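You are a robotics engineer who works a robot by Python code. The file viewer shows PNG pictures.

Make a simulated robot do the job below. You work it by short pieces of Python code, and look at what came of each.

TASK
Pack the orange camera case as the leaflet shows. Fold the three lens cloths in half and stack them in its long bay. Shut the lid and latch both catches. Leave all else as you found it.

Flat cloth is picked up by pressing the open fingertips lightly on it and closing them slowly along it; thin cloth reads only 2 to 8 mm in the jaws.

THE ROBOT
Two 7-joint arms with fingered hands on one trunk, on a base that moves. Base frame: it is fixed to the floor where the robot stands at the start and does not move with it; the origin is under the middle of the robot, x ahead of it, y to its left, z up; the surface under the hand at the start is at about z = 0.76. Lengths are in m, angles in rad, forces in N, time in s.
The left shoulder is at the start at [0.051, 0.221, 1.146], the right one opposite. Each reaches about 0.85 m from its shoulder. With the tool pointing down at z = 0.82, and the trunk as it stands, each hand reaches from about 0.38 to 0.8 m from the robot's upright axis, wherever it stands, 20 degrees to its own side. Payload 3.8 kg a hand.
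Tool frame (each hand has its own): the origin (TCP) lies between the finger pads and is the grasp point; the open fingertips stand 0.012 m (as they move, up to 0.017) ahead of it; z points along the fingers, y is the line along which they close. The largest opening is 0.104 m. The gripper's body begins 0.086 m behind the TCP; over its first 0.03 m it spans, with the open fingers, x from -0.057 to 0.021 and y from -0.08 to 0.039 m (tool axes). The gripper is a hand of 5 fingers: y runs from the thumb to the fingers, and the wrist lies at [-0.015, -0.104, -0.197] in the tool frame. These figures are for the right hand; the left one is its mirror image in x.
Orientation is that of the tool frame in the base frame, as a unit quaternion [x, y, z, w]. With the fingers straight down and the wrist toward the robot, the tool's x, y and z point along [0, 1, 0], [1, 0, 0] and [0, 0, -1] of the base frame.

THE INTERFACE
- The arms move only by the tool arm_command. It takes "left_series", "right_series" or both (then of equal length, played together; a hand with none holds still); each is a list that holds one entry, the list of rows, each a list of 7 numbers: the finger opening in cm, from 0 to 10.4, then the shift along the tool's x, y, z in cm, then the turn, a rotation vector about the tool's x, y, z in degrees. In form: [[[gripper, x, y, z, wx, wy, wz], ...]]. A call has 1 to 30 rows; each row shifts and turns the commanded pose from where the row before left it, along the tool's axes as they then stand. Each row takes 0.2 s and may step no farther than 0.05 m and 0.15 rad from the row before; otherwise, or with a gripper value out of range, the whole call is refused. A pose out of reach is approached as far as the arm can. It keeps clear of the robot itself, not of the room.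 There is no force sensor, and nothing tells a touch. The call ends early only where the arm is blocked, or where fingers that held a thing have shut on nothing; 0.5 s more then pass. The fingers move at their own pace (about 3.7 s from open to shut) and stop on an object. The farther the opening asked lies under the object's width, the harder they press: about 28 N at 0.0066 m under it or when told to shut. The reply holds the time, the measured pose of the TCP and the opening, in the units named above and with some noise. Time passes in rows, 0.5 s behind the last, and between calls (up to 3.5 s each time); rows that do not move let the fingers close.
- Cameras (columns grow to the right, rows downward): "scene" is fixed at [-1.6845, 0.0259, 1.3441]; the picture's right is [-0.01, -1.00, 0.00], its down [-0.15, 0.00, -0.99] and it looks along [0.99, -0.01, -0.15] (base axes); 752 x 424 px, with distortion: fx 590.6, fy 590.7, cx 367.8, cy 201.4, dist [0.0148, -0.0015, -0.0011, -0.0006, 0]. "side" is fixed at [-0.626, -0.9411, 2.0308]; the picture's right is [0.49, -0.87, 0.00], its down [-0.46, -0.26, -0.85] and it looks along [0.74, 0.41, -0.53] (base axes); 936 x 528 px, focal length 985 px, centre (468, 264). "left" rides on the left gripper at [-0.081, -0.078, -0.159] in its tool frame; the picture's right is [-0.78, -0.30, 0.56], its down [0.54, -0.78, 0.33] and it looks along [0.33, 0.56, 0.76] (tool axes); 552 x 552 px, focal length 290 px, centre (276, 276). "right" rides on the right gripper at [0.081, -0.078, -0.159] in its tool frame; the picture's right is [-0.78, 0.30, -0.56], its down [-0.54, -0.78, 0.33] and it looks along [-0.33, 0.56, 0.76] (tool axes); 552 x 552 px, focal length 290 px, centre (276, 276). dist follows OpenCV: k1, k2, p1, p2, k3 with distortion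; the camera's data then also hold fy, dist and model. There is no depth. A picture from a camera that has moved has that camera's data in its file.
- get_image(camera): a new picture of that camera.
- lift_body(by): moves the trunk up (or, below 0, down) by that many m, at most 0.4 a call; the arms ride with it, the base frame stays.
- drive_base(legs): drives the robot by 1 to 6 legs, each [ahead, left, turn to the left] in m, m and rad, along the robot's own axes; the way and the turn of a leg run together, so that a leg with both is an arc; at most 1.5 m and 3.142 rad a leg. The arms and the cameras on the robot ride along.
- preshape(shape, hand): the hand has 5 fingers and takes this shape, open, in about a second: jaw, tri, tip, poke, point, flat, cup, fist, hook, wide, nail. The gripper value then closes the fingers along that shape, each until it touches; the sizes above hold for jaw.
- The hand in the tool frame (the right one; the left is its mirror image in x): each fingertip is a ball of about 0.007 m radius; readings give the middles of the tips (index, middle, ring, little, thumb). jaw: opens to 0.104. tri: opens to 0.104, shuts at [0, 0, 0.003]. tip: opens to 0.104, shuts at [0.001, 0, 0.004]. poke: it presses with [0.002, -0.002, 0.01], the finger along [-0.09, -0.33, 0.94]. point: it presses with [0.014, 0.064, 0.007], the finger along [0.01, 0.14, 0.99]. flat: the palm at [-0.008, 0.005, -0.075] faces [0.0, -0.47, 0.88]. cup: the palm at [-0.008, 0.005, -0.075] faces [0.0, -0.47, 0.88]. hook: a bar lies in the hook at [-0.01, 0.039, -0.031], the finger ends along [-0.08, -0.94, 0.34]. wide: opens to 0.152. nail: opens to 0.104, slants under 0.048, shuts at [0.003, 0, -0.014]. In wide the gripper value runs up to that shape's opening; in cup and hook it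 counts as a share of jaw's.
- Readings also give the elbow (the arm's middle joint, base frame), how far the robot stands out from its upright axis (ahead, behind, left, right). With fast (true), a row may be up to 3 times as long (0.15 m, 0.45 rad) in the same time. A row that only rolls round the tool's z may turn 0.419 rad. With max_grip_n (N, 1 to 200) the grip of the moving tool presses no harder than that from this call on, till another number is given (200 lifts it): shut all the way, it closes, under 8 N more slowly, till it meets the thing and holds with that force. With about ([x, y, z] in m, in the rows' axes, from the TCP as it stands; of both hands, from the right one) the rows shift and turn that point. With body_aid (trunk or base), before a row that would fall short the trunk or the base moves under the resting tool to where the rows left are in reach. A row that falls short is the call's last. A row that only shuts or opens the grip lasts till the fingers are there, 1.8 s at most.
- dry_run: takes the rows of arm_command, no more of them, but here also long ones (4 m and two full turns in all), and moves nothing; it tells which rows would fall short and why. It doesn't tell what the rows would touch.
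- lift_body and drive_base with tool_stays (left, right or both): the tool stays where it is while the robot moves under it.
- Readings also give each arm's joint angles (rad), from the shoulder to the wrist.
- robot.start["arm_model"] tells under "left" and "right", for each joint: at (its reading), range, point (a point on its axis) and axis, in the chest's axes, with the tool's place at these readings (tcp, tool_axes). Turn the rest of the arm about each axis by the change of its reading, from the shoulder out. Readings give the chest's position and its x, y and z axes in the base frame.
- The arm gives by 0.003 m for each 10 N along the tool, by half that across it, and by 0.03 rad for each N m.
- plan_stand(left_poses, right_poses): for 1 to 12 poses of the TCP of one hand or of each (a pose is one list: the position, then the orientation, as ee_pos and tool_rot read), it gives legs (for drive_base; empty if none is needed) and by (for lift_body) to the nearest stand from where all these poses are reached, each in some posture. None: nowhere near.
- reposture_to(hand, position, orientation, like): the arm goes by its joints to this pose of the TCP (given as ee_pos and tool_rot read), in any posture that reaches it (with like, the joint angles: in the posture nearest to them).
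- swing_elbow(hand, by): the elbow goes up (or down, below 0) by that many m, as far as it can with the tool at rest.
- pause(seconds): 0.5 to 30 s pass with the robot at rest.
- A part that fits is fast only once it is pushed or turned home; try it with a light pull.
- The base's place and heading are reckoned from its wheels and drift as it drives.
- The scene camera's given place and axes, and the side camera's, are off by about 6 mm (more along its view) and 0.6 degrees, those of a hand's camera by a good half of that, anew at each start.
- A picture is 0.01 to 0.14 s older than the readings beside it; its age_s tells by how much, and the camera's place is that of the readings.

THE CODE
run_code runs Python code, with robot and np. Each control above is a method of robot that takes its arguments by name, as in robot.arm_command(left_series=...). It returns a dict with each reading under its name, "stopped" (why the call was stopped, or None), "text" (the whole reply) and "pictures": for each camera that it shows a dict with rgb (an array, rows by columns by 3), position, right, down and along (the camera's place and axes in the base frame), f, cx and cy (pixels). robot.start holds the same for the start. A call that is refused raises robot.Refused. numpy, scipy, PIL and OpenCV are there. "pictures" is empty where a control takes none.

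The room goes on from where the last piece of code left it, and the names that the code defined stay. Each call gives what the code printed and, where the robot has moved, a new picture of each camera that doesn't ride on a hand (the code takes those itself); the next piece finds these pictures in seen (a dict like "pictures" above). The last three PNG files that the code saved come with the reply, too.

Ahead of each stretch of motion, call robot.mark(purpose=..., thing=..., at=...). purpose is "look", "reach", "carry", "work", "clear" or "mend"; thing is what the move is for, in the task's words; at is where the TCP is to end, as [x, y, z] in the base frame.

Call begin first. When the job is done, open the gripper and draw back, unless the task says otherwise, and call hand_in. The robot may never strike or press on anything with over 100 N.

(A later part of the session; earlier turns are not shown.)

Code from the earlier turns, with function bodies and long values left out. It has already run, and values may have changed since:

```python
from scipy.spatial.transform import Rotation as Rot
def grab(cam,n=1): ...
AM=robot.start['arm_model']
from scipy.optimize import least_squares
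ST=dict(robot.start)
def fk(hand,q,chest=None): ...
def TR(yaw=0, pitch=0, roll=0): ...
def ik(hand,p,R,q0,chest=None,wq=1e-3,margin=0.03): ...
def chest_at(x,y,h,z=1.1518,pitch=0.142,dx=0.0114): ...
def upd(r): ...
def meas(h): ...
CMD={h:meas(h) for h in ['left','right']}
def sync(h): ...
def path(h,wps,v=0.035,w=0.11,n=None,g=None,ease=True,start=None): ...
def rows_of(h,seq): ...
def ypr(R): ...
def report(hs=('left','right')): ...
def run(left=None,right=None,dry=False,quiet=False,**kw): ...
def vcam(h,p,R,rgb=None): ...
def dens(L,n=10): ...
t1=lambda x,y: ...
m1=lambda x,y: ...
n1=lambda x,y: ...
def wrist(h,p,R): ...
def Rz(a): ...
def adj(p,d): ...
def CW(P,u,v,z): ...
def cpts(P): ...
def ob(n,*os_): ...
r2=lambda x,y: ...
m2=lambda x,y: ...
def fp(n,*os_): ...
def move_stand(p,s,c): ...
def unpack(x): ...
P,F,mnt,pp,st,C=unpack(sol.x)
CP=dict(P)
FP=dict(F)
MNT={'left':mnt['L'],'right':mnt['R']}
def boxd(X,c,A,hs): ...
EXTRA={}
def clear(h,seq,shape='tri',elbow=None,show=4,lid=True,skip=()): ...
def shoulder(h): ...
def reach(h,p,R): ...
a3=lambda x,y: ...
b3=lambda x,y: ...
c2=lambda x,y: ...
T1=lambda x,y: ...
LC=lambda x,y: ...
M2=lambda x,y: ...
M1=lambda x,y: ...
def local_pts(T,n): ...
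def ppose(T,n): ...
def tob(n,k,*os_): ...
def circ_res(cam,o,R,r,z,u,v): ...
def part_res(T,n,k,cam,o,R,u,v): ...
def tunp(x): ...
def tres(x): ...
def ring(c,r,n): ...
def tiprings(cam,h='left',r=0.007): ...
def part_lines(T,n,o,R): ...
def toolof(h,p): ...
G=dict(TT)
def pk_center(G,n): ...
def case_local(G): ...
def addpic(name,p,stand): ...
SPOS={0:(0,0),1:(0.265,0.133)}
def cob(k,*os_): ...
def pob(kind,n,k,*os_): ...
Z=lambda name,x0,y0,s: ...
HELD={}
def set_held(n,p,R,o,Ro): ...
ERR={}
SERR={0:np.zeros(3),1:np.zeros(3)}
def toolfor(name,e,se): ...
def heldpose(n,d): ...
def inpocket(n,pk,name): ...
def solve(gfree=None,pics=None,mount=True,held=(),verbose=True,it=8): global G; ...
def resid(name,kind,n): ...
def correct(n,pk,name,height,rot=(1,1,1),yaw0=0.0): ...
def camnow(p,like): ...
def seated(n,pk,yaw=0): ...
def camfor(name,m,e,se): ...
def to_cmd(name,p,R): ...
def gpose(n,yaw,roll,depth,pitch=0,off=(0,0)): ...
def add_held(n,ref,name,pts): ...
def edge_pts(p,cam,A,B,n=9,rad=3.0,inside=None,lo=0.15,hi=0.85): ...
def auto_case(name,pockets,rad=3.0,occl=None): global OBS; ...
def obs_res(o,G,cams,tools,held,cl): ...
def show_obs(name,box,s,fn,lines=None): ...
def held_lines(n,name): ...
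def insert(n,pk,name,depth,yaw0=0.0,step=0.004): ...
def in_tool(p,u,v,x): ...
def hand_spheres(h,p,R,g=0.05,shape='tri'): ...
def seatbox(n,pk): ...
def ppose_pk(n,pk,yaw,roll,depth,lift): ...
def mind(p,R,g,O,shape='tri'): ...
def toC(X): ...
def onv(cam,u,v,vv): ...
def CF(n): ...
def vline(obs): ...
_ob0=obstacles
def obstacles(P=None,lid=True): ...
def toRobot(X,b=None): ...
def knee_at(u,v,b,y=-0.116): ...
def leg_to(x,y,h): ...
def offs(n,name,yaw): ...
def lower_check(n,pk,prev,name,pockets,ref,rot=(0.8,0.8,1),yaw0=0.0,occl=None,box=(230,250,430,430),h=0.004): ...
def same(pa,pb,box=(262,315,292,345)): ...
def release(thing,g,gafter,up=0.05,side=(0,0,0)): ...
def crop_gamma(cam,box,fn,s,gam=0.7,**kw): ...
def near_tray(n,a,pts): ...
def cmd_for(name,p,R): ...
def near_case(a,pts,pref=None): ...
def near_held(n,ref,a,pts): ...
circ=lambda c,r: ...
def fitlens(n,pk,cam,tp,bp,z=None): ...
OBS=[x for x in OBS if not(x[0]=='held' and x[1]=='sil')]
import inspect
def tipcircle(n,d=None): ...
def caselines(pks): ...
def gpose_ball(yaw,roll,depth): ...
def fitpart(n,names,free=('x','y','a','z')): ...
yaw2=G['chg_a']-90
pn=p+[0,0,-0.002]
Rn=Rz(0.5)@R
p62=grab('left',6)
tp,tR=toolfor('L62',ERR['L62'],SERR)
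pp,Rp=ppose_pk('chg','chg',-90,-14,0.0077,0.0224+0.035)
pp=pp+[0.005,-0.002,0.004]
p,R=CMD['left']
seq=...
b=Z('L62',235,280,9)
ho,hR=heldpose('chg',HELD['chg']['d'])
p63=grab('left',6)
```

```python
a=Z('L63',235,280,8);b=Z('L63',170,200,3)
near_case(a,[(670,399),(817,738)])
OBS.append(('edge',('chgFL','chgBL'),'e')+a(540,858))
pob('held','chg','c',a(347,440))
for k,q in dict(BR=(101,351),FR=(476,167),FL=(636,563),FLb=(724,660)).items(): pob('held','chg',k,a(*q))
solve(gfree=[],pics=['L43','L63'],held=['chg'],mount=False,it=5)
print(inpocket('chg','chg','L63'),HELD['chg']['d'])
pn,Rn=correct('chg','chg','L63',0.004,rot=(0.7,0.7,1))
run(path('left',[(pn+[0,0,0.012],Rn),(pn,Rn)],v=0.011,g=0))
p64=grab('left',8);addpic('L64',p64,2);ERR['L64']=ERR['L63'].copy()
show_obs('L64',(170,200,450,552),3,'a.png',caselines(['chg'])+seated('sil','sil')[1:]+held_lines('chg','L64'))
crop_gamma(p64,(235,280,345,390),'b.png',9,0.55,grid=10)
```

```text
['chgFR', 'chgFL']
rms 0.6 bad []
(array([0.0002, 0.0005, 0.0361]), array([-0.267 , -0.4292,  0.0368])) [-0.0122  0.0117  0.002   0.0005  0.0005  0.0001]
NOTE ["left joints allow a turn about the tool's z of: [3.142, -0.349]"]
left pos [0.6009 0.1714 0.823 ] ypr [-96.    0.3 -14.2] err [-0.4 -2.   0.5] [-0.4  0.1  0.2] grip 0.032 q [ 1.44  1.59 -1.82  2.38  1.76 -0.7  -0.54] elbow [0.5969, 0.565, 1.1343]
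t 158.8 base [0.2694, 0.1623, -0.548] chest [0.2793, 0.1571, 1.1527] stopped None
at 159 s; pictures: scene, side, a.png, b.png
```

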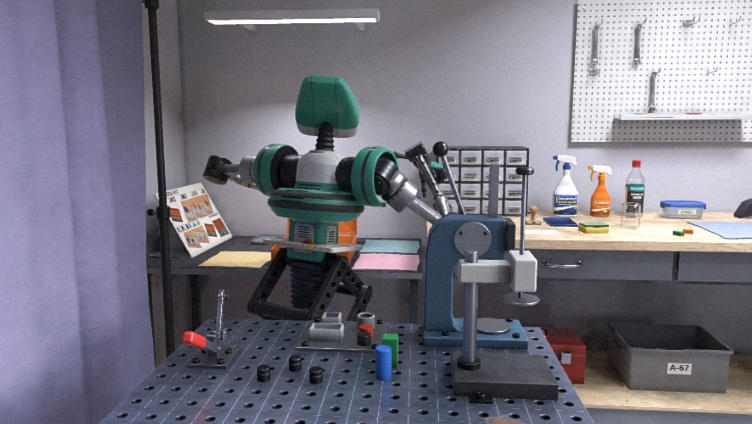

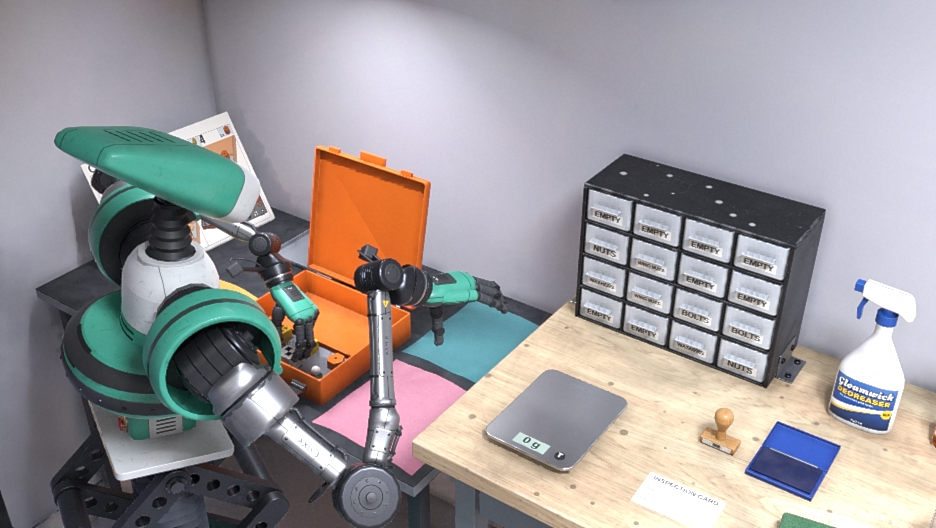

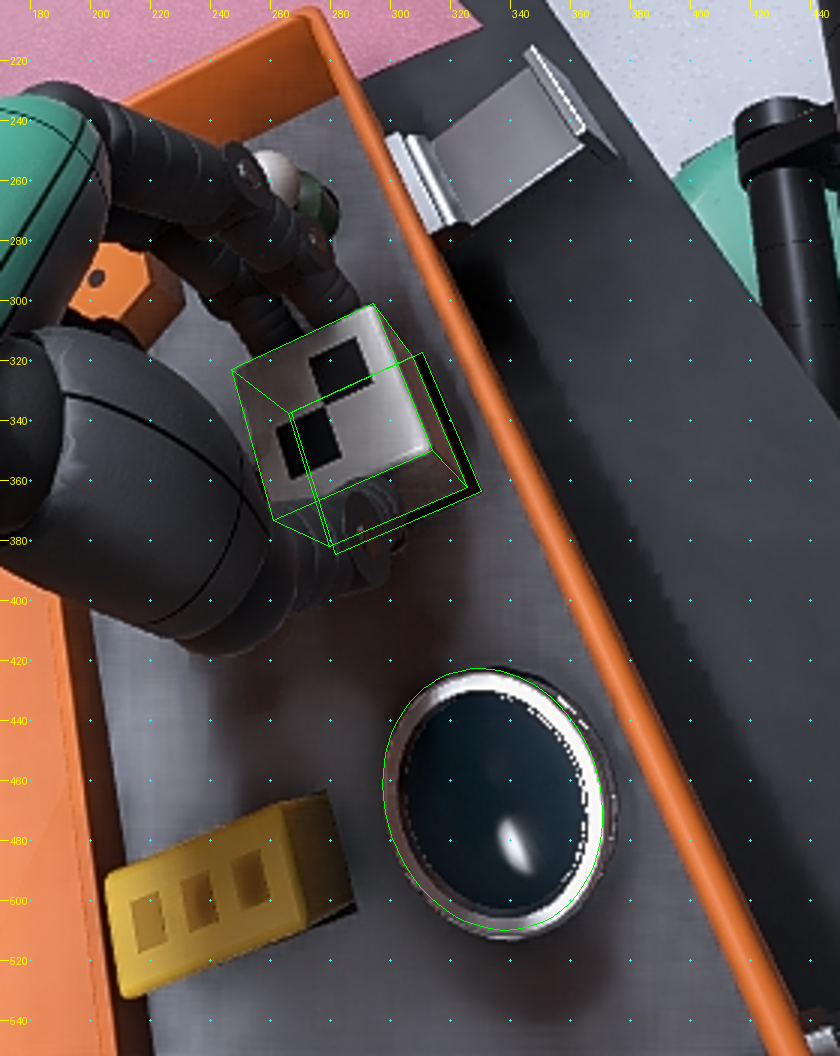

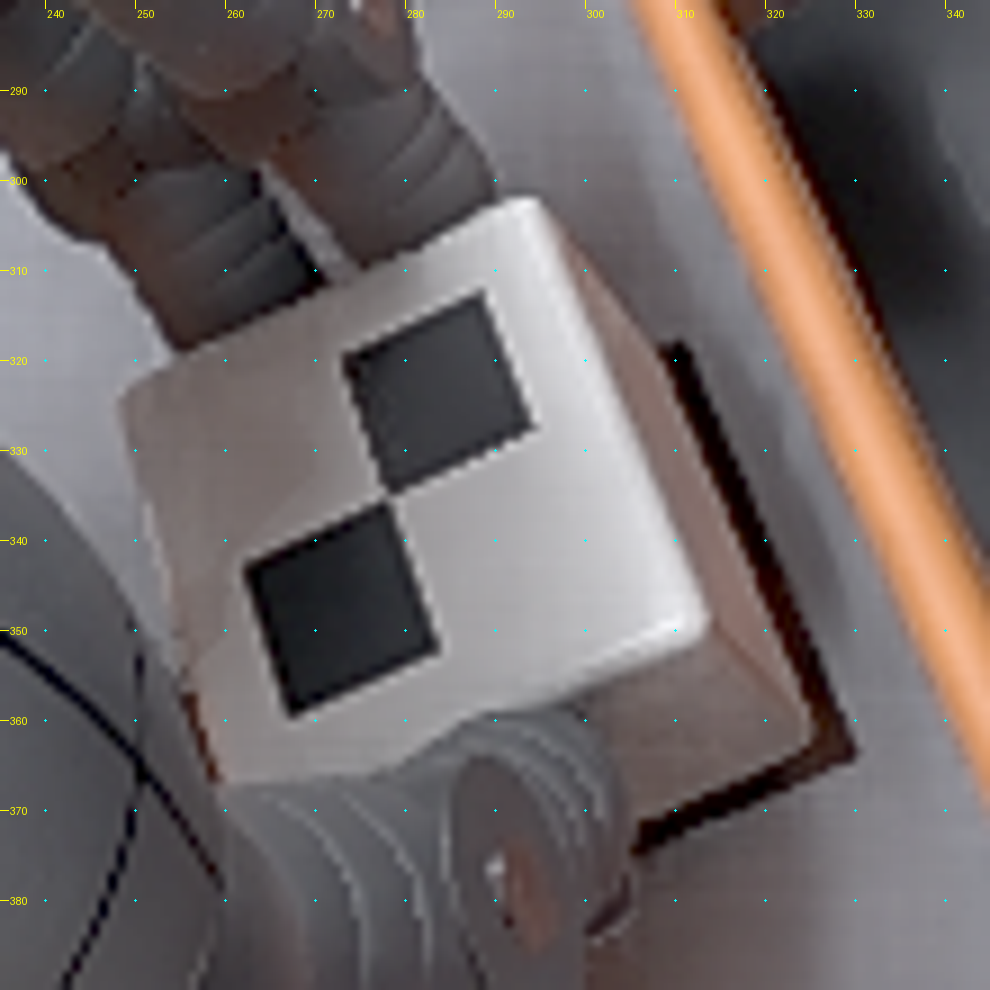

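```python
a=Z('L64',235,280,9)
near_case(a,[(684,339),(860,756)])
OBS.append(('edge',('chgFL','chgBL'),'e')+a(645,855))
solve(gfree=[],pics=['L43','L63','L64'],held=['chg'],mount=False,it=5)
o,e=inpocket('chg','chg','L64');print(o,e)
p,R=CMD['left'];pn=p+Rz(G['ca'])@np.array([-o[0],-o[1]+0.0003,0]);Rn=Rz(-e[2])@R
e0=meas('left')[0][2]-p[2]
run([(pn,Rn,0),(pn+[0,0,-0.004],Rn,0),(pn+[0,0,-o[2]-0.004],Rn,0)])
e1=meas('left')[0][2]-CMD['left'][0][2];q=grab('left',4);s=same(p64,q,box=(258,308,298,362));print(e0,e1,s)
crop_gamma(q,(235,280,345,390),'a.png',7,0.55,grid=10)
if e1-e0<0.0009 and max(abs(np.array(s[:2])))<=1:
    run([(pn+[0,0,-o[2]-0.009],Rn,0),(pn+[0,0,-o[2]-0.0135],Rn,0)]);q=grab('left',4);print(same(p64,q,box=(258,308,298,362)))
crop_gamma(q,(235,280,345,390),'b.png',7,0.55,grid=10)
```

```text
['chgFR', 'chgFL']
rms 0.61 bad []
[0.001  0.0001 0.0043] [-0.5026 -0.4683  0.0528]
NOTE ["left joints allow a turn about the tool's z of: [3.142, -0.349]"]
left pos [0.5999 0.1725 0.814 ] ypr [-96.    0.3 -14.2] err [-0.4 -1.2 -0.2] [-0.5  0.1  0.1] grip 0.032 q [ 1.43  1.58 -1.83  2.37  1.75 -0.68 -0.55] elbow [0.5989, 0.5639, 1.1331]
t 159.8 base [0.2694, 0.1623, -0.548] chest [0.2793, 0.1572, 1.1527] stopped None
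0.0005010642651356312 -0.00019996210421302507 (0, 0, 1.0)
NOTE ["left joints allow a turn about the tool's z of: [3.142, -0.349]"]
left pos [0.6001 0.1725 0.8049] ypr [-96.    0.3 -14.2] err [-0.2 -1.2  0.2] [-0.5  0.1  0.1] grip 0.032 q [ 1.41  1.56 -1.85  2.35  1.74 -0.65 -0.56] elbow [0.6019, 0.5611, 1.1312]
t 160.5 base [0.2694, 0.1623, -0.548] chest [0.2793, 0.1571, 1.1527] stopped None
(0, 0, 1.0)
at 161 s; pictures: scene, side, a.png, b.png
```

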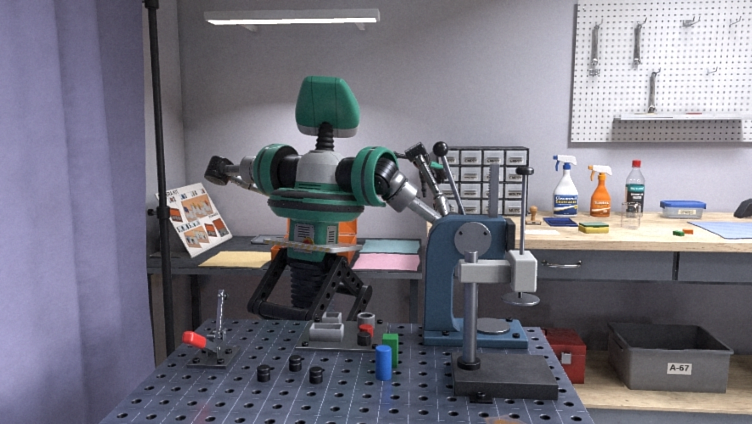

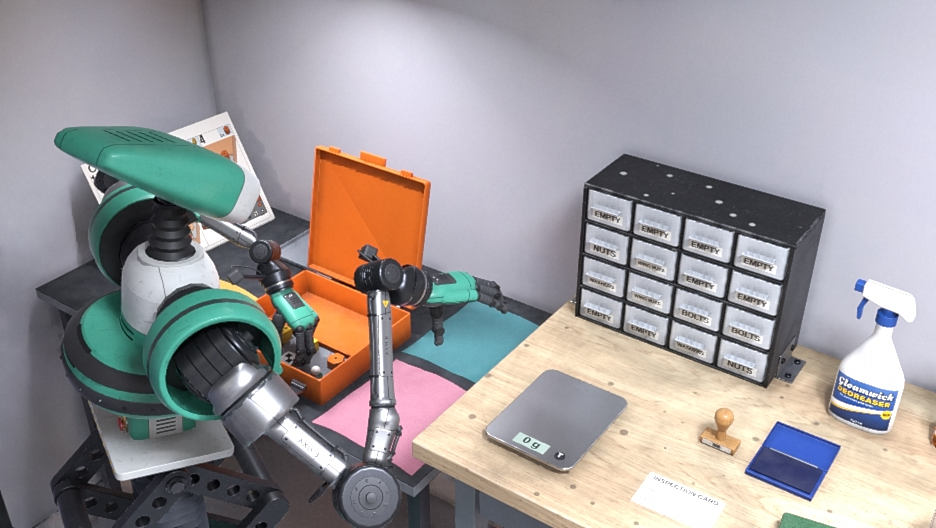

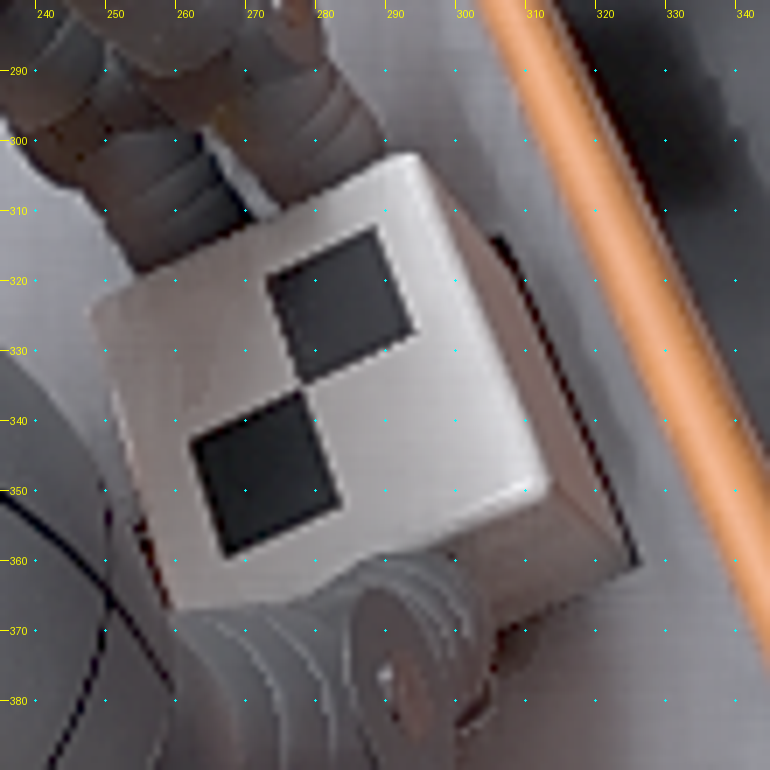

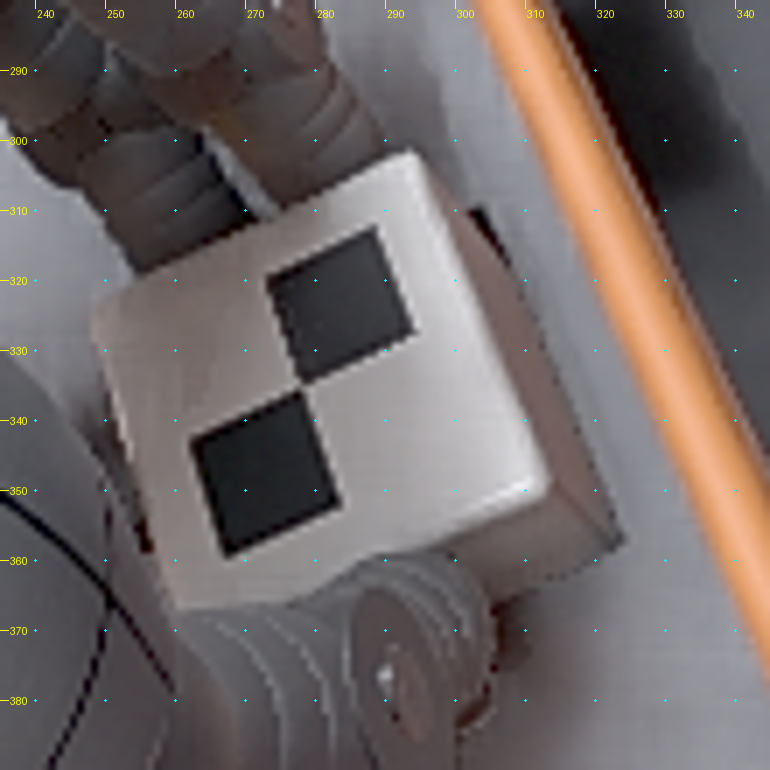

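```python
p65=release('white charger',4.4,4.6,up=0.06)
addpic('L65',p65,2);ERR['L65']=ERR['L63'].copy()
EXTRA['chg']=seatbox('chg','chg')
cam=CF('L65')
crop_gamma(cam,(200,240,420,500),'a.png',4,0.6,grid=20,lines=seated('chg','chg')[:1]+seated('sil','sil')[1:])
crop_gamma(p65,(0,0,552,552),'b.png',1.7,0.7)
r65=grab('right',4);crop_gamma(r65,(0,0,552,552),'c.png',1.7,0.8)
```

```text
NOTE ["left joints allow a turn about the tool's z of: [3.142, -0.175]"]
left pos [0.6015 0.1756 0.865 ] ypr [-95.9  -0.1 -14.5] err [-0.8 -1.1  0.3] [-0.1 -0.2 -0. ] grip 0.0442 q [ 1.48  1.66 -1.72  2.44  1.83 -0.81 -0.5 ] elbow [0.5819, 0.5751, 1.1418]
t 162.7 base [0.2694, 0.1624, -0.548] chest [0.2795, 0.1571, 1.1527] stopped None
at 163 s; pictures: scene, side, a.png, b.png, c.png
```

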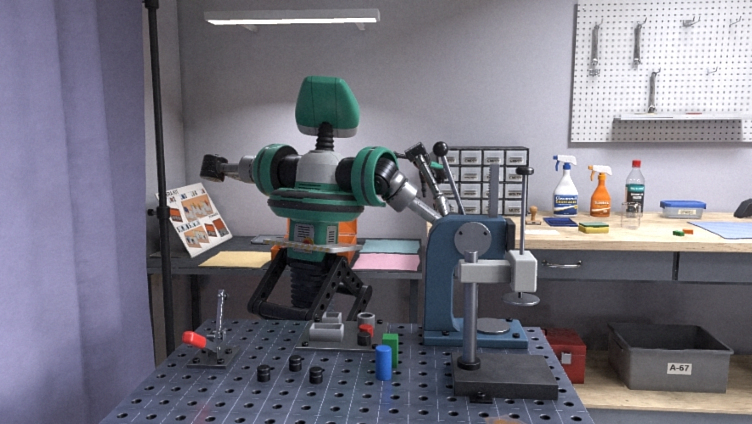

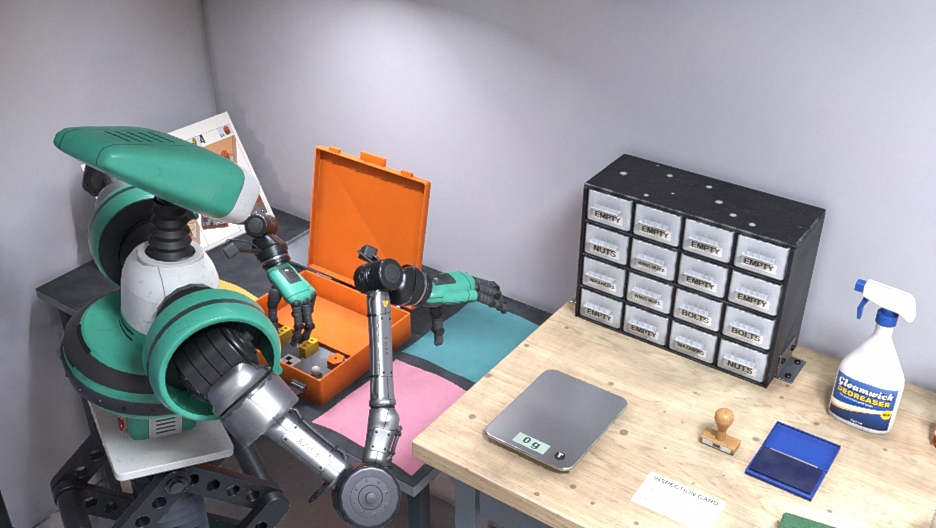

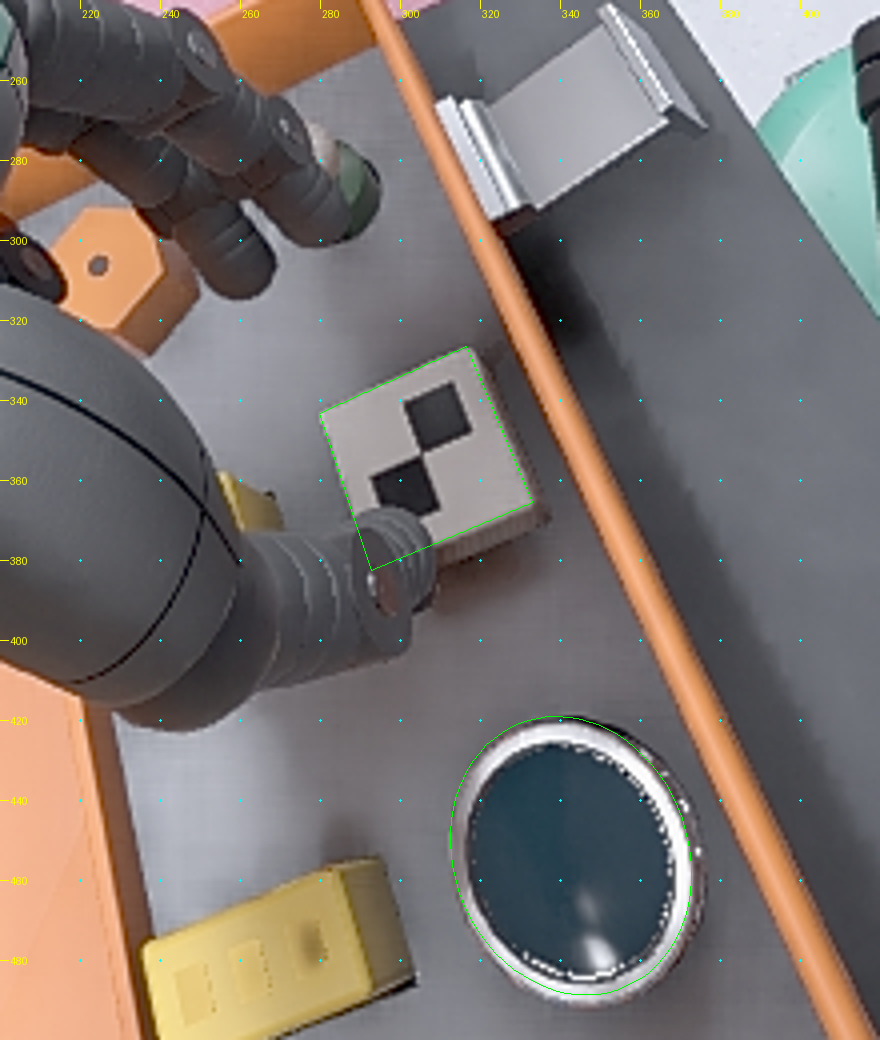

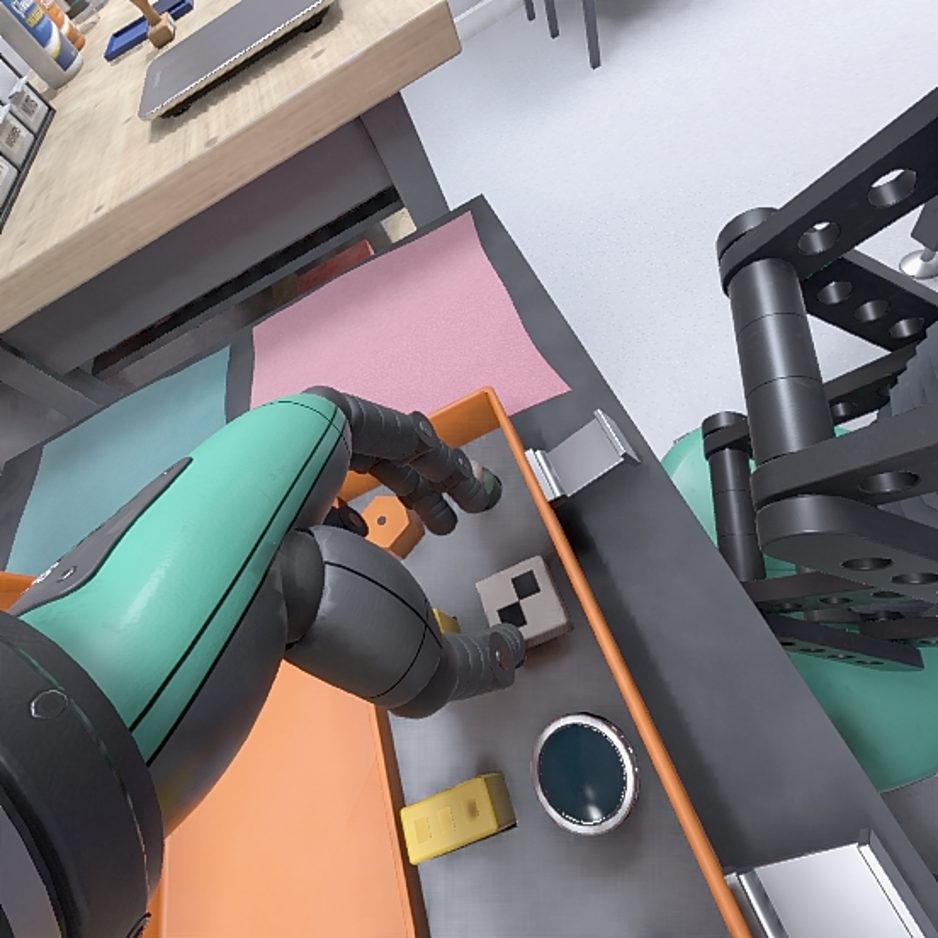

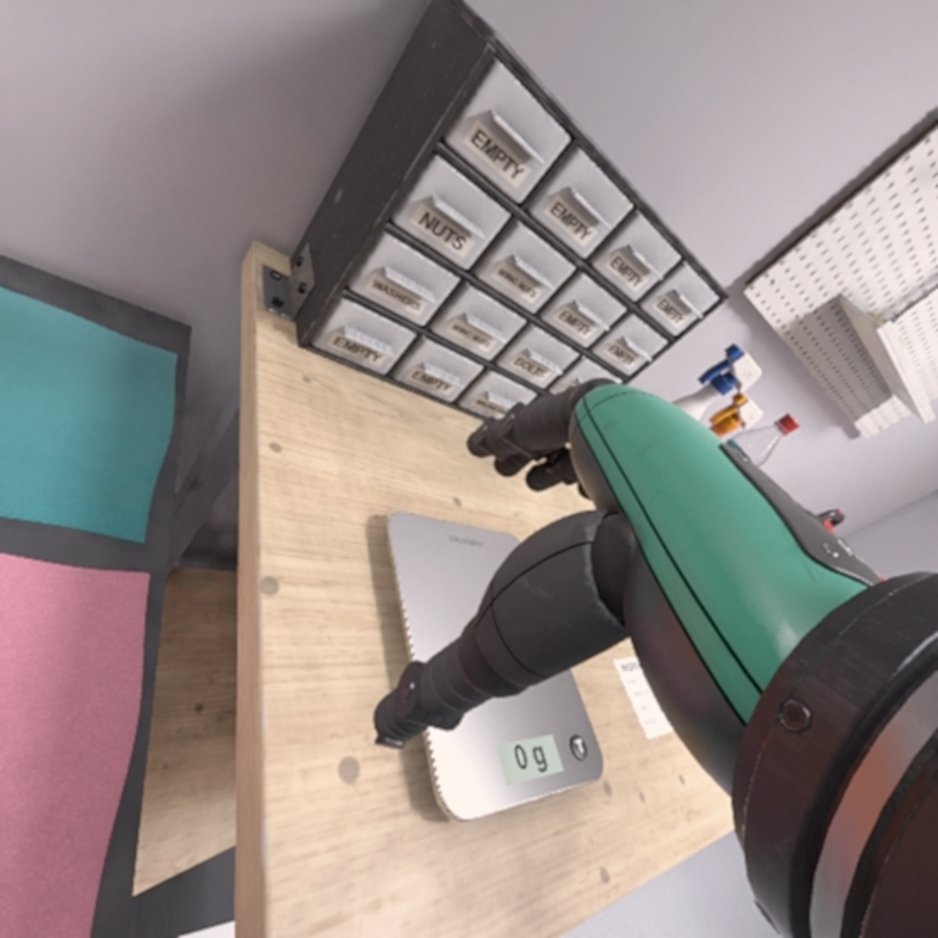

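```python
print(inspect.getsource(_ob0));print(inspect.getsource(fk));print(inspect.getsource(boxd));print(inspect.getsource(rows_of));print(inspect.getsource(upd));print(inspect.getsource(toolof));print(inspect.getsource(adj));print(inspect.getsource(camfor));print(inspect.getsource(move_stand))
for h in AM: print(h,{k:np.array(v).round(3).tolist() for k,v in AM[h].items()})
print({k:v for k,v in ST.items() if k not in('text','pictures')})
print(MNT,mnt,SERR,SPOS,CP)
```

```text
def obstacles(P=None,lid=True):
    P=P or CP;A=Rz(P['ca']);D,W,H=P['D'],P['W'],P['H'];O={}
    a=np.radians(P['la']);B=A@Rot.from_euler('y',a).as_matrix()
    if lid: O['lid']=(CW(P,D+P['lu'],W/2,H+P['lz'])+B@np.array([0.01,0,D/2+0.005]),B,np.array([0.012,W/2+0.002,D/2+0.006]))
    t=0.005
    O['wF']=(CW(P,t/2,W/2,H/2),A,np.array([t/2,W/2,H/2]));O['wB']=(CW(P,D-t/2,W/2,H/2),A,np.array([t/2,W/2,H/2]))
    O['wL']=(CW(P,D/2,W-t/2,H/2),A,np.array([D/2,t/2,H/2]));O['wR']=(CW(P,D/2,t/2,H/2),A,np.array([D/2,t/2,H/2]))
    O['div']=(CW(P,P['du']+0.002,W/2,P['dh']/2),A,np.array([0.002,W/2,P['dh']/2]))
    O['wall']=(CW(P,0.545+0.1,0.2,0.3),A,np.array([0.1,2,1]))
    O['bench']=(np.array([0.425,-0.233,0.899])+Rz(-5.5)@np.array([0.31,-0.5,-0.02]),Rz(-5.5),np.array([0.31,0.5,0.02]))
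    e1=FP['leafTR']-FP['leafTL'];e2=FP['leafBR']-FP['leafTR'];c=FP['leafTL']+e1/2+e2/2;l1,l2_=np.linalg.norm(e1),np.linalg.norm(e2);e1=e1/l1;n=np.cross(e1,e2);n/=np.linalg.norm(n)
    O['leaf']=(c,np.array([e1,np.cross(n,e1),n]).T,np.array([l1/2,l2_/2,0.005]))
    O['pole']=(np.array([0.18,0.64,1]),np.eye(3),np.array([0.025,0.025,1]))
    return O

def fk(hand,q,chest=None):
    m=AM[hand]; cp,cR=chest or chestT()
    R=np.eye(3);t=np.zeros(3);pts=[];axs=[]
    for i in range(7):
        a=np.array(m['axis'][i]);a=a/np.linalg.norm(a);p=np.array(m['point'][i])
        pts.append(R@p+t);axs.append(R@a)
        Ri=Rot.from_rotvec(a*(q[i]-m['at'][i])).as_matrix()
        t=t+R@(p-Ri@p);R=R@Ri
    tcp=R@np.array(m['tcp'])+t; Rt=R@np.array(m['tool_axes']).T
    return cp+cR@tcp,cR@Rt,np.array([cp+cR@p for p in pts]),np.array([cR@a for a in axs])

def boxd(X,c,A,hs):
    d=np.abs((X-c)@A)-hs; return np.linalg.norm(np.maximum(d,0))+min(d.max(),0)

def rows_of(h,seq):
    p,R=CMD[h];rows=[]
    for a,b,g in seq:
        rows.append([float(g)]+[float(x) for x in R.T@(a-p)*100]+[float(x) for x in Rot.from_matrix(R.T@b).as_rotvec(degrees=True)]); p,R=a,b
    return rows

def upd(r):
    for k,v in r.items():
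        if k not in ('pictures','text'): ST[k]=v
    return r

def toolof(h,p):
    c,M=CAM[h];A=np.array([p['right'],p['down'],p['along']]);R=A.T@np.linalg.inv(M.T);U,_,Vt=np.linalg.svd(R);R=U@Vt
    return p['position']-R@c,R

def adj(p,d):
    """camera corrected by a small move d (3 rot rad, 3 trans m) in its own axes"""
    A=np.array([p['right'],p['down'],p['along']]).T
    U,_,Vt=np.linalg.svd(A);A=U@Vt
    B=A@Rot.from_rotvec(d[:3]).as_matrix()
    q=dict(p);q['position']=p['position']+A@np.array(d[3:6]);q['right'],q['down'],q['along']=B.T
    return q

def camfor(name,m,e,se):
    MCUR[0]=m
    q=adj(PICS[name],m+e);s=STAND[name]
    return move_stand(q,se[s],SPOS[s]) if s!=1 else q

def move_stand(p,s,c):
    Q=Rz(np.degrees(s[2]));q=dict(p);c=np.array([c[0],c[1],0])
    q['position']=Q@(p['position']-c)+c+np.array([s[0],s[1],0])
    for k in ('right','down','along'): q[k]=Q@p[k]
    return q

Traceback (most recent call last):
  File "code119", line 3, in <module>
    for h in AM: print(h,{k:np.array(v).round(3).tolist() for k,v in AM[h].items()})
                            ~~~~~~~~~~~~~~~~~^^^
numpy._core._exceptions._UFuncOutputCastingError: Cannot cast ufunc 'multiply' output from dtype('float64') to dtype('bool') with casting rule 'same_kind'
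at 163 s; pictures: none, as the robot has not moved
```

```python
for h in AM: print(h,AM[h])
print({k:v for k,v in ST.items() if k not in('text','pictures')})
print(MNT,mnt,SERR,SPOS,CP,FP)
```

```text
left {'at': [0.24993, 0.86533, 0.25639, 2.43247, 0.90356, -1.78355, 0.50265], 'range': [[-1.15192, 2.96706], [-0.40143, 2.56563], [-2.56563, 2.56563], [0.03491, 2.51327], [-2.86234, 2.86234], [-2.00713, 2.00713], [-3.00197, 3.00197]], 'point': [[0.0397, 0.152, 0.0002], [0.0397, 0.221, 0.0002], [0.0538, 0.2877, -0.0548], [0.1129, 0.4482, -0.1706], [0.1839, 0.4172, -0.0939], [0.2859, 0.3122, 0.0744], [0.3246, 0.3118, 0.0353]], 'axis': [[0.0, -1.0, -0.0001], [0.9689, 0.0, 0.2476], [-0.1605, -0.7613, 0.6282], [0.4281, -0.6272, -0.6507], [-0.4573, 0.4707, -0.7545], [-0.3474, -0.8756, -0.3357], [-0.7036, 0.0068, 0.7105]], 'slides': [False, False, False, False, False, False, False], 'tcp': [0.4158, 0.2957, -0.107], 'tool_axes': [[0.0059, 1.0, -0.0037], [0.9909, -0.0054, 0.1344], [0.1344, -0.0045, -0.9909]]}
right {'at': [0.91926, 0.2899, -0.48084, 1.68494, 0.31695, -1.67133, 0.49271], 'range': [[-1.15192, 2.96706], [-0.40143, 2.56563], [-2.56563, 2.56563], [0.03491, 2.51327], [-2.86234, 2.86234], [-2.00713, 2.00713], [-3.00197, 3.00197]], 'point': [[0.0397, -0.1522, 0.0002], [0.0397, -0.2212, 0.0002], [0.1065, -0.2462, -0.0507], [0.2812, -0.2915, -0.151], [0.3637, -0.2488, -0.0938], [0.4868, -0.1433, 0.0594], [0.5256, -0.1436, 0.0204]], 'axis': [[0.0, -1.0, -0.0001], [-0.6063, 0.0, -0.7953], [0.7621, -0.2859, -0.581], [0.0789, -0.8496, 0.5215], [0.5517, 0.4729, 0.687], [0.3337, -0.8801, 0.3378], [0.7052, -0.0047, -0.709]], 'slides': [False, False, False, False, False, False, False], 'tcp': [0.6172, -0.1295, -0.1218], 'tool_axes': [[0.0019, 1.0, -0.0048], [0.9906, -0.0012, 0.1365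], [0.1365, -0.005, -0.9906]]}
{'stopped': None, 'time_s': 162.7, 'left_ee_pos': [0.6015, 0.1756, 0.865], 'left_tool_rot': [0.991, -0.051, -0.126, -0.007], 'left_grip_width': 0.0442, 'left_shape': 'tri', 'left_fingertips': [[-0.0097, 0.0298, 0.0045], [0.0089, 0.0299, 0.0036], [0.025, -0.0076, -0.0547], [0.0371, -0.0079, -0.0621], [0.0, -0.0311, 0.0031]], 'left_joint angles': [1.485, 1.66, -1.717, 2.442, 1.834, -0.813, -0.503], 'left_elbow': [0.5819, 0.5751, 1.1418], 'right_ee_pos': [0.5769, -0.2574, 1.0597], 'right_tool_rot': [0.858, 0.483, 0.084, 0.152], 'right_grip_width': 0.1037, 'right_shape': 'jaw', 'right_fingertips': [[0.0064, 0.0579, 0.0028], [-0.0109, 0.0587, 0.0044], [-0.0278, 0.0582, -0.0003], [-0.0429, 0.0567, -0.0193], [-0.0004, -0.0589, 0.0016]], 'right_joint angles': [0.688, 0.684, -0.22, 2.436, 0.489, -1.749, 0.642], 'right_elbow': [0.229, -0.2811, 0.966], 'trunk travel left (down, up)': [-0.224, 0.232], 'robot x, y, heading': [0.2694, 0.1624, -0.548], 'stands out': [0.55, 0.35, 0.58, 0.48], 'chest position': [0.2795, 0.1571, 1.1527], 'chest axes': [[0.8463, -0.5138, -0.1407], [0.5189, 0.8548, -0.0001], [0.1203, -0.0729, 0.9901]], 'arm_model': {'left': {'at': [0.24993, 0.86533, 0.25639, 2.43247, 0.90356, -1.78355, 0.50265], 'range': [[-1.15192, 2.96706], [-0.40143, 2.56563], [-2.56563, 2.56563], [0.03491, 2.51327], [-2.86234, 2.86234], [-2.00713, 2.00713], [-3.00197, 3.00197]], 'point': [[0.0397, 0.152, 0.0002], [0.0397, 0.221, 0.0002], [0.0538, 0.2877, -0.0548], [0.1129, 0.4482, -0.1706], [0.1839, 0.4172, -0.0939], [0.2859, 0.3122, 0.0744], [0.3246, 0.3118, 0.0353]], 'axis': [[0.0, -1.0, -0.0001], [0.9689, 0.0, 0.2476], [-0.1605, -0.7613, 0.6282], [0.4281, -0.6272, -0.6507], [-0.4573, 0.4707, -0.7545], [-0.3474, -0.8756, -0.3357], [-0.7036, 0.0068, 0.7105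]], 'slides': [False, False, False, False, False, False, False], 'tcp': [0.4158, 0.2957, -0.107], 'tool_axes': [[0.0059, 1.0, -0.0037], [0.9909, -0.0054, 0.1344], [0.1344, -0.0045, -0.9909]]}, 'right': {'at': [0.91926, 0.2899, -0.48084, 1.68494, 0.31695, -1.67133, 0.49271], 'range': [[-1.15192, 2.96706], [-0.40143, 2.56563], [-2.56563, 2.56563], [0.03491, 2.51327], [-2.86234, 2.86234], [-2.00713, 2.00713], [-3.00197, 3.00197]], 'point': [[0.0397, -0.1522, 0.0002], [0.0397, -0.2212, 0.0002], [0.1065, -0.2462, -0.0507], [0.2812, -0.2915, -0.151], [0.3637, -0.2488, -0.0938], [0.4868, -0.1433, 0.0594], [0.5256, -0.1436, 0.0204]], 'axis': [[0.0, -1.0, -0.0001], [-0.6063, 0.0, -0.7953], [0.7621, -0.2859, -0.581], [0.0789, -0.8496, 0.5215], [0.5517, 0.4729, 0.687], [0.3337, -0.8801, 0.3378], [0.7052, -0.0047, -0.709]], 'slides': [False, False, False, False, False, False, False], 'tcp': [0.6172, -0.1295, -0.1218], 'tool_axes': [[0.0019, 1.0, -0.0048], [0.9906, -0.0012, 0.1365], [0.1365, -0.005, -0.9906]]}}, "left joints allow a turn about the tool's z of": [3.142, -0.175], "right joints allow a turn about the tool's z of": [0.349, -4.014], 'stopped in leg 1': "the robot was blocked (the scanner: something stands in the base's way); the commanded pose is now the measured one"}
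{'left': array([ 0.0071,  0.0019,  0.0027, -0.001 , -0.0028, -0.0006]), 'right': array([ 0.0013, -0.    , -0.0035,  0.0007,  0.002 , -0.001 ])} {'S': array([-0.0001, -0.0037,  0.0029, -0.0027, -0.0072,  0.0017]), 'C': array([-0.0013,  0.0032,  0.0012,  0.0002, -0.0001,  0.0023]), 'L': array([ 0.0021, -0.005 ,  0.0001, -0.0003, -0.0015,  0.0028]), 'R': array([ 0.0013, -0.    , -0.0035,  0.0007,  0.002 , -0.001 ])} {0: array([0.0008, 0.0018, 0.0027]), 1: array([0., 0., 0.]), 2: array([-0.0035,  0.0011,  0.005 ])} {0: (0, 0), 1: (0.265, 0.133), 2: (0.2695, 0.1623)} {'cx': np.float64(0.5517458247207476), 'cy': np.float64(0.06365953636411192), 'ca': np.float64(-5.925885748947672), 'zt': np.float64(0.7575596442441744), 'D': np.float64(0.28482900621096624), 'W': np.float64(0.30710921806439606), 'H': np.float64(0.06106968206162267), 't': np.float64(0.008615736483632912), 'fl': np.float64(0.005782598204121825), 'fo': np.float64(0.02670509544754318), 'du': np.float64(0.11729504461467598), 'dh': np.float64(0.03898140389631455), 'la': np.float64(12.257152223468495), 'lu': np.float64(0.009980845512271162), 'lz': np.float64(0.004355652059476001), 'r1': np.float64(0.0874846105908939), 'r0': np.float64(127.2074904339832), 'c0': np.float64(0.04240898617345581), 'cs': np.float64(0.0745052011454276), 'bl': np.float64(0.046173372720462305), 'bw': np.float64(0.02903208797022167), 'al': np.float64(0.039150557240646755), 'aw': np.float64(0.020575208695234447)} {'t1': array([0.7783, 0.0169, 0.7573]), 't2': array([ 1.0239, -0.0144,  0.7573]), 't3': array([ 0.9934, -0.2566,  0.7572]), 't4': array([ 0.7506, -0.2262,  0.7576]), 'p1': array([0.7507, 0.0136, 0.7575]), 'p2': array([ 0.7232, -0.2304,  0.7567]), 'p3': array([ 0.4746, -0.1988,  0.7577]), 'p4': array([0.5026, 0.0527, 0.7564]), 'T_BR': array([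 1.0533, -0.2735,  0.7554]), 'y1': array([0.5342, 0.4062, 0.7574]), 'y2': array([0.8103, 0.6205, 0.7573]), 'leafBR': array([1.1116, 0.6326, 0.7558]), 'leafTR': array([1.1425, 0.7826, 1.0158]), 'leafTL': array([0.7297, 0.8622, 1.0177]), 'ball': array([0.9786, 0.4589, 0.801 ]), 'black': array([1.0395, 0.4683, 0.8048]), 'silver': array([1.061 , 0.3971, 0.7943]), 'batBL': array([0.9987, 0.502 , 0.8031]), 'batBR': array([0.9946, 0.4841, 0.8031]), 'batFR': array([0.9559, 0.492 , 0.8031]), 'batFL': array([0.9593, 0.5106, 0.8032]), 'bluBL': array([1.0199, 0.4137, 0.7975]), 'bluFL': array([0.991 , 0.423 , 0.7975]), 'bluFLb': array([0.9914, 0.4229, 0.7556]), 'bluBR': array([1.0062, 0.3712, 0.7975]), 'bluFR': array([0.9775, 0.3797, 0.7975]), 'benchFL': array([ 0.4253, -0.2334,  0.8986]), 'benchBL': array([ 1.0337, -0.287 ,  0.8987])}
at 163 s; pictures: none, as the robot has not moved
```

```python
import time
ZT=0.7583
def CP3(u,v,z): return CW(G,u,v,z)
def TRc(yaw,pitch=0,roll=0): return TR(G['ca']+yaw,pitch,roll)
def Hp(h,u,v,z,yaw,pitch=0,out=0):
    """pose with fingertip mid (tool z=0.0035) at case coords; out>0 leans the wrist outward"""
    R=TRc(yaw,pitch,-out if h=='left' else out);return CP3(u,v,z)-R@np.array([0,0,0.0035]),R
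def chest_for(x,y,hd,dz=0): return chest_at(x,y,hd,z=1.152+dz,pitch=0.142-0.0*dz,dx=0.0114-0.29*dz)
def ik_el(h,p,R,chest,ez,q0):
    rng=np.array(AM[h]['range']);lo=rng[:,0]+0.04;hi=rng[:,1]-0.04
    def f(q):
        a,b,P,_=fk(h,q,chest);return np.r_[a-p,0.2*Rot.from_matrix(b@R.T).as_rotvec(),0.01*(P[3][2]-ez)]
    r=least_squares(f,np.clip(q0,lo+1e-3,hi-1e-3),bounds=(lo,hi),max_nfev=40);P=fk(h,r.x,chest)[2]
    return r.x,np.linalg.norm(r.fun[:6]),P
Q0={'left':np.array([1.0,1.3,-1.1,1.8,1.7,-0.9,-0.3]),'right':np.array([1.0,1.3,-1.1,1.8,1.7,-0.9,-0.3])}
OB=obstacles();OB.update(EXTRA)
def armcheck(h,p,R,chest,ez=1.08,g=0.03):
    q,e,P=ik_el(h,p,R,chest,ez,Q0[h]);el=P[3];w=P[5];s=P[1]
    S=[('fore',w+(el-w)*t,0.03+0.02*t) for t in np.linspace(0.15,1,7)]+hand_spheres(h,p,R,g,'tri')
    m=min((boxd(X,*o)-r,k,tag) for k,o in OB.items() for tag,X,r in S)
    ax=chest[0][:2];tor=min(np.linalg.norm(X[:2]-ax)-r for tag,X,r in S)
    return dict(err=round(e,4),d=round(np.linalg.norm(w-s),3),q=q.round(2),ez=round(el[2],2),clr=(round(m[0],3),m[1],m[2]),tor=round(tor,2))
def pairgap(L,Rr,g=0.03):
    A=hand_spheres('left',*L,g,'tri');B=hand_spheres('right',*Rr,g,'tri')
    return min((round(np.linalg.norm(a[1]-b[1])-a[2]-b[2],3),a[0],b[0]) for a in A for b in B)
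sets={'pinkV':(Hp('left',0.077,-0.066,0.007,-25,0,8),Hp('right',0.077,-0.228,0.007,15,0,0)),
 'pinkU':(Hp('left',0.175,-0.147,0.007,-105,0,5),Hp('right',-0.022,-0.147,0.007,-75,0,5)),
 'bay0':(Hp('left',0.262,0.251,0.19,-15,10,5),Hp('right',0.262,0.056,0.19,15,10,5)),
 'bay1':(Hp('left',0.143,0.251,0.045,-15,25,5),Hp('right',0.143,0.056,0.045,15,25,5)),
 'yel':(Hp('left',0.072,0.559,0.007,-15,0,5),Hp('right',0.072,0.364,0.007,15,0,5))}
for k,(L_,R_) in sets.items(): print(k,pairgap(L_,R_))
t0=time.time()
for hd in (-31.4,-15,5):
    ch=chest_for(0.2694,0.1623,hd);print('heading',hd)
    for k,(L_,R_) in sets.items():
        print('  ',k,'L',armcheck('left',*L_,ch));print('  ',k,'R',armcheck('right',*R_,ch))
print(time.time()-t0)
```

```text
pinkV (np.float64(0.026), 'cam', 'cam')
pinkU (np.float64(0.049), 'cam', 'cam')
bay0 (np.float64(0.062), 'cam', 'cam')
bay1 (np.float64(0.082), 'cam', 'cam')
yel (np.float64(0.047), 'cam', 'cam')
heading -31.4
   pinkV L {'err': np.float64(0.0), 'd': np.float64(0.331), 'q': array([ 1.47,  0.69, -1.98,  2.22,  0.37, -1.26,  1.92]), 'ez': np.float64(1.08), 'clr': (np.float64(0.013), 'wR', 'little'), 'tor': np.float64(0.23)}
   pinkV R {'err': np.float64(0.0), 'd': np.float64(0.386), 'q': array([ 1.37,  0.99, -1.74,  2.  ,  0.83, -0.67,  0.6 ]), 'ez': np.float64(1.08), 'clr': (np.float64(0.008), 'bench', 'palm'), 'tor': np.float64(0.31)}
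   pinkU L {'err': np.float64(0.0), 'd': np.float64(0.521), 'q': array([ 1.48,  0.5 , -1.78,  1.35,  1.97, -0.74, -0.77]), 'ez': np.float64(1.08), 'clr': (np.float64(0.042), 'lid', 'wrist'), 'tor': np.float64(0.4)}
   pinkU R {'err': np.float64(0.0), 'd': np.float64(0.332), 'q': array([ 1.52,  0.43, -2.05,  2.21,  0.77, -1.83,  2.8 ]), 'ez': np.float64(1.08), 'clr': (np.float64(0.101), 'wF', 'thumb'), 'tor': np.float64(0.17)}
   bay0 L {'err': np.float64(0.0), 'd': np.float64(0.297), 'q': array([ 2.16,  2.02, -2.  ,  2.34,  1.02, -0.96,  0.67]), 'ez': np.float64(1.09), 'clr': (np.float64(0.023), 'lid', 'finger'), 'tor': np.float64(0.41)}
   bay0 R {'err': np.float64(0.0), 'd': np.float64(0.499), 'q': array([ 1.46,  0.04, -1.37,  1.48,  0.81, -1.06,  0.8 ]), 'ez': np.float64(1.08), 'clr': (np.float64(0.023), 'lid', 'finger'), 'tor': np.float64(0.32)}
   bay1 L {'err': np.float64(0.0031), 'd': np.float64(0.261), 'q': array([ 1.5 ,  2.09, -2.4 ,  2.47,  2.24,  0.64, -1.01]), 'ez': np.float64(1.15), 'clr': (np.float64(-0.006), 'div', 'thumb'), 'tor': np.float64(0.27)}
   bay1 R {'err': np.float64(0.0003), 'd': np.float64(0.403), 'q': array([ 1.11,  0.35, -1.69,  1.93, -0.08, -0.91,  1.36]), 'ez': np.float64(0.98), 'clr': (np.float64(-0.006), 'div', 'thumb'), 'tor': np.float64(0.21)}
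   yel L {'err': np.float64(0.0), 'd': np.float64(0.433), 'q': array([ 1.62,  2.53, -2.12,  1.8 ,  2.27, -0.56, -1.09]), 'ez': np.float64(1.15), 'clr': (np.float64(0.066), 'leaf', 'little'), 'tor': np.float64(0.4)}
   yel R {'err': np.float64(0.0664), 'd': np.float64(0.515), 'q': array([ 0.59, -0.36, -1.57,  1.39, -0.05, -1.06,  1.05]), 'ez': np.float64(0.91), 'clr': (np.float64(0.006), 'wL', 'little'), 'tor': np.float64(0.11)}
heading -15
   pinkV L {'err': np.float64(0.0), 'd': np.float64(0.382), 'q': array([ 1.52,  0.37, -1.98,  2.02,  0.48, -1.14,  1.8 ]), 'ez': np.float64(1.08), 'clr': (np.float64(0.013), 'wR', 'little'), 'tor': np.float64(0.22)}
   pinkV R {'err': np.float64(0.0), 'd': np.float64(0.333), 'q': array([ 0.52,  1.38, -0.93,  2.21,  0.69, -0.69,  0.65]), 'ez': np.float64(1.08), 'clr': (np.float64(0.008), 'bench', 'palm'), 'tor': np.float64(0.31)}
   pinkU L {'err': np.float64(0.0), 'd': np.float64(0.581), 'q': array([ 1.49,  0.01, -1.83,  0.92,  2.18, -0.87, -1.02]), 'ez': np.float64(1.07), 'clr': (np.float64(0.042), 'lid', 'wrist'), 'tor': np.float64(0.33)}
   pinkU R {'err': np.float64(0.0), 'd': np.float64(0.287), 'q': array([ 1.44,  0.74, -2.05,  2.38,  0.72, -1.92,  2.96]), 'ez': np.float64(1.07), 'clr': (np.float64(0.1), 'bench', 'fore'), 'tor': np.float64(0.17)}
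   bay0 L {'err': np.float64(0.0), 'd': np.float64(0.346), 'q': array([ 0.81,  1.37, -0.67,  2.16,  0.98, -0.95,  0.75]), 'ez': np.float64(1.1), 'clr': (np.float64(0.023), 'lid', 'finger'), 'tor': np.float64(0.41)}
   bay0 R {'err': np.float64(0.0), 'd': np.float64(0.439), 'q': array([ 1.45,  0.43, -1.34,  1.77,  0.75, -1.15,  0.98]), 'ez': np.float64(1.08), 'clr': (np.float64(0.023), 'lid', 'finger'), 'tor': np.float64(0.36)}
   bay1 L {'err': np.float64(0.0), 'd': np.float64(0.282), 'q': array([ 1.81,  1.62, -2.53,  2.4 ,  2.57,  0.7 , -1.21]), 'ez': np.float64(1.12), 'clr': (np.float64(-0.006), 'div', 'thumb'), 'tor': np.float64(0.27)}
   bay1 R {'err': np.float64(0.0002), 'd': np.float64(0.355), 'q': array([ 1.17,  0.63, -1.75,  2.12, -0.18, -1.08,  1.58]), 'ez': np.float64(1.01), 'clr': (np.float64(-0.006), 'div', 'thumb'), 'tor': np.float64(0.21)}
   yel L {'err': np.float64(0.0), 'd': np.float64(0.426), 'q': array([ 2.  ,  2.25, -2.21,  1.83,  1.76, -0.71, -0.68]), 'ez': np.float64(1.08), 'clr': (np.float64(0.036), 'pole', 'fore'), 'tor': np.float64(0.43)}
   yel R {'err': np.float64(0.0256), 'd': np.float64(0.53), 'q': array([ 0.91, -0.36, -1.57,  1.3 ,  0.17, -1.26,  1.31]), 'ez': np.float64(0.96), 'clr': (np.float64(0.006), 'wL', 'little'), 'tor': np.float64(0.18)}
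heading 5
   pinkV L {'err': np.float64(0.0), 'd': np.float64(0.439), 'q': array([ 1.5 ,  0.01, -1.95,  1.77,  0.59, -1.  ,  1.58]), 'ez': np.float64(1.07), 'clr': (np.float64(0.013), 'wR', 'little'), 'tor': np.float64(0.23)}
   pinkV R {'err': np.float64(0.0001), 'd': np.float64(0.286), 'q': array([ 1.3 ,  1.95, -1.96,  2.38,  0.35, -0.47,  1.06]), 'ez': np.float64(1.17), 'clr': (np.float64(0.008), 'bench', 'palm'), 'tor': np.float64(0.32)}
   pinkU L {'err': np.float64(0.0336), 'd': np.float64(0.603), 'q': array([ 1.3 , -0.36, -1.57,  0.7 ,  1.83, -0.98, -1.12]), 'ez': np.float64(1.04), 'clr': (np.float64(0.042), 'lid', 'wrist'), 'tor': np.float64(0.24)}
   pinkU R {'err': np.float64(0.0268), 'd': np.float64(0.262), 'q': array([ 0.99,  1.14, -1.73,  2.47,  0.59, -1.97,  2.96]), 'ez': np.float64(1.05), 'clr': (np.float64(0.078), 'bench', 'fore'), 'tor': np.float64(0.18)}
   bay0 L {'err': np.float64(0.0), 'd': np.float64(0.422), 'q': array([ 1.36,  0.82, -1.21,  1.85,  0.99, -0.98,  0.63]), 'ez': np.float64(1.08), 'clr': (np.float64(0.023), 'lid', 'finger'), 'tor': np.float64(0.4)}
   bay0 R {'err': np.float64(0.0), 'd': np.float64(0.361), 'q': array([ 1.31,  0.93, -1.2 ,  2.1 ,  0.71, -1.25,  1.12]), 'ez': np.float64(1.08), 'clr': (np.float64(0.023), 'lid', 'finger'), 'tor': np.float64(0.37)}
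   bay1 L {'err': np.float64(0.0001), 'd': np.float64(0.336), 'q': array([ 0.82,  1.13, -1.33,  2.2 , -0.12, -0.59,  1.35]), 'ez': np.float64(1.03), 'clr': (np.float64(-0.006), 'div', 'thumb'), 'tor': np.float64(0.27)}
   bay1 R {'err': np.float64(0.0), 'd': np.float64(0.297), 'q': array([ 0.47,  0.96, -1.14,  2.34, -0.38, -1.14,  1.44]), 'ez': np.float64(0.97), 'clr': (np.float64(-0.006), 'div', 'thumb'), 'tor': np.float64(0.22)}
   yel L {'err': np.float64(0.0001), 'd': np.float64(0.453), 'q': array([ 0.  ,  1.48, -0.32,  1.71,  1.85, -0.56, -0.55]), 'ez': np.float64(1.11), 'clr': (np.float64(0.044), 'pole', 'fore'), 'tor': np.float64(0.46)}
   yel R {'err': np.float64(0.0001), 'd': np.float64(0.512), 'q': array([ 1.47, -0.22, -1.91,  1.4 ,  0.69, -1.29,  1.86]), 'ez': np.float64(1.07), 'clr': (np.float64(0.006), 'wL', 'little'), 'tor': np.float64(0.26)}
1.9302260875701904
at 163 s; pictures: none, as the robot has not moved
```

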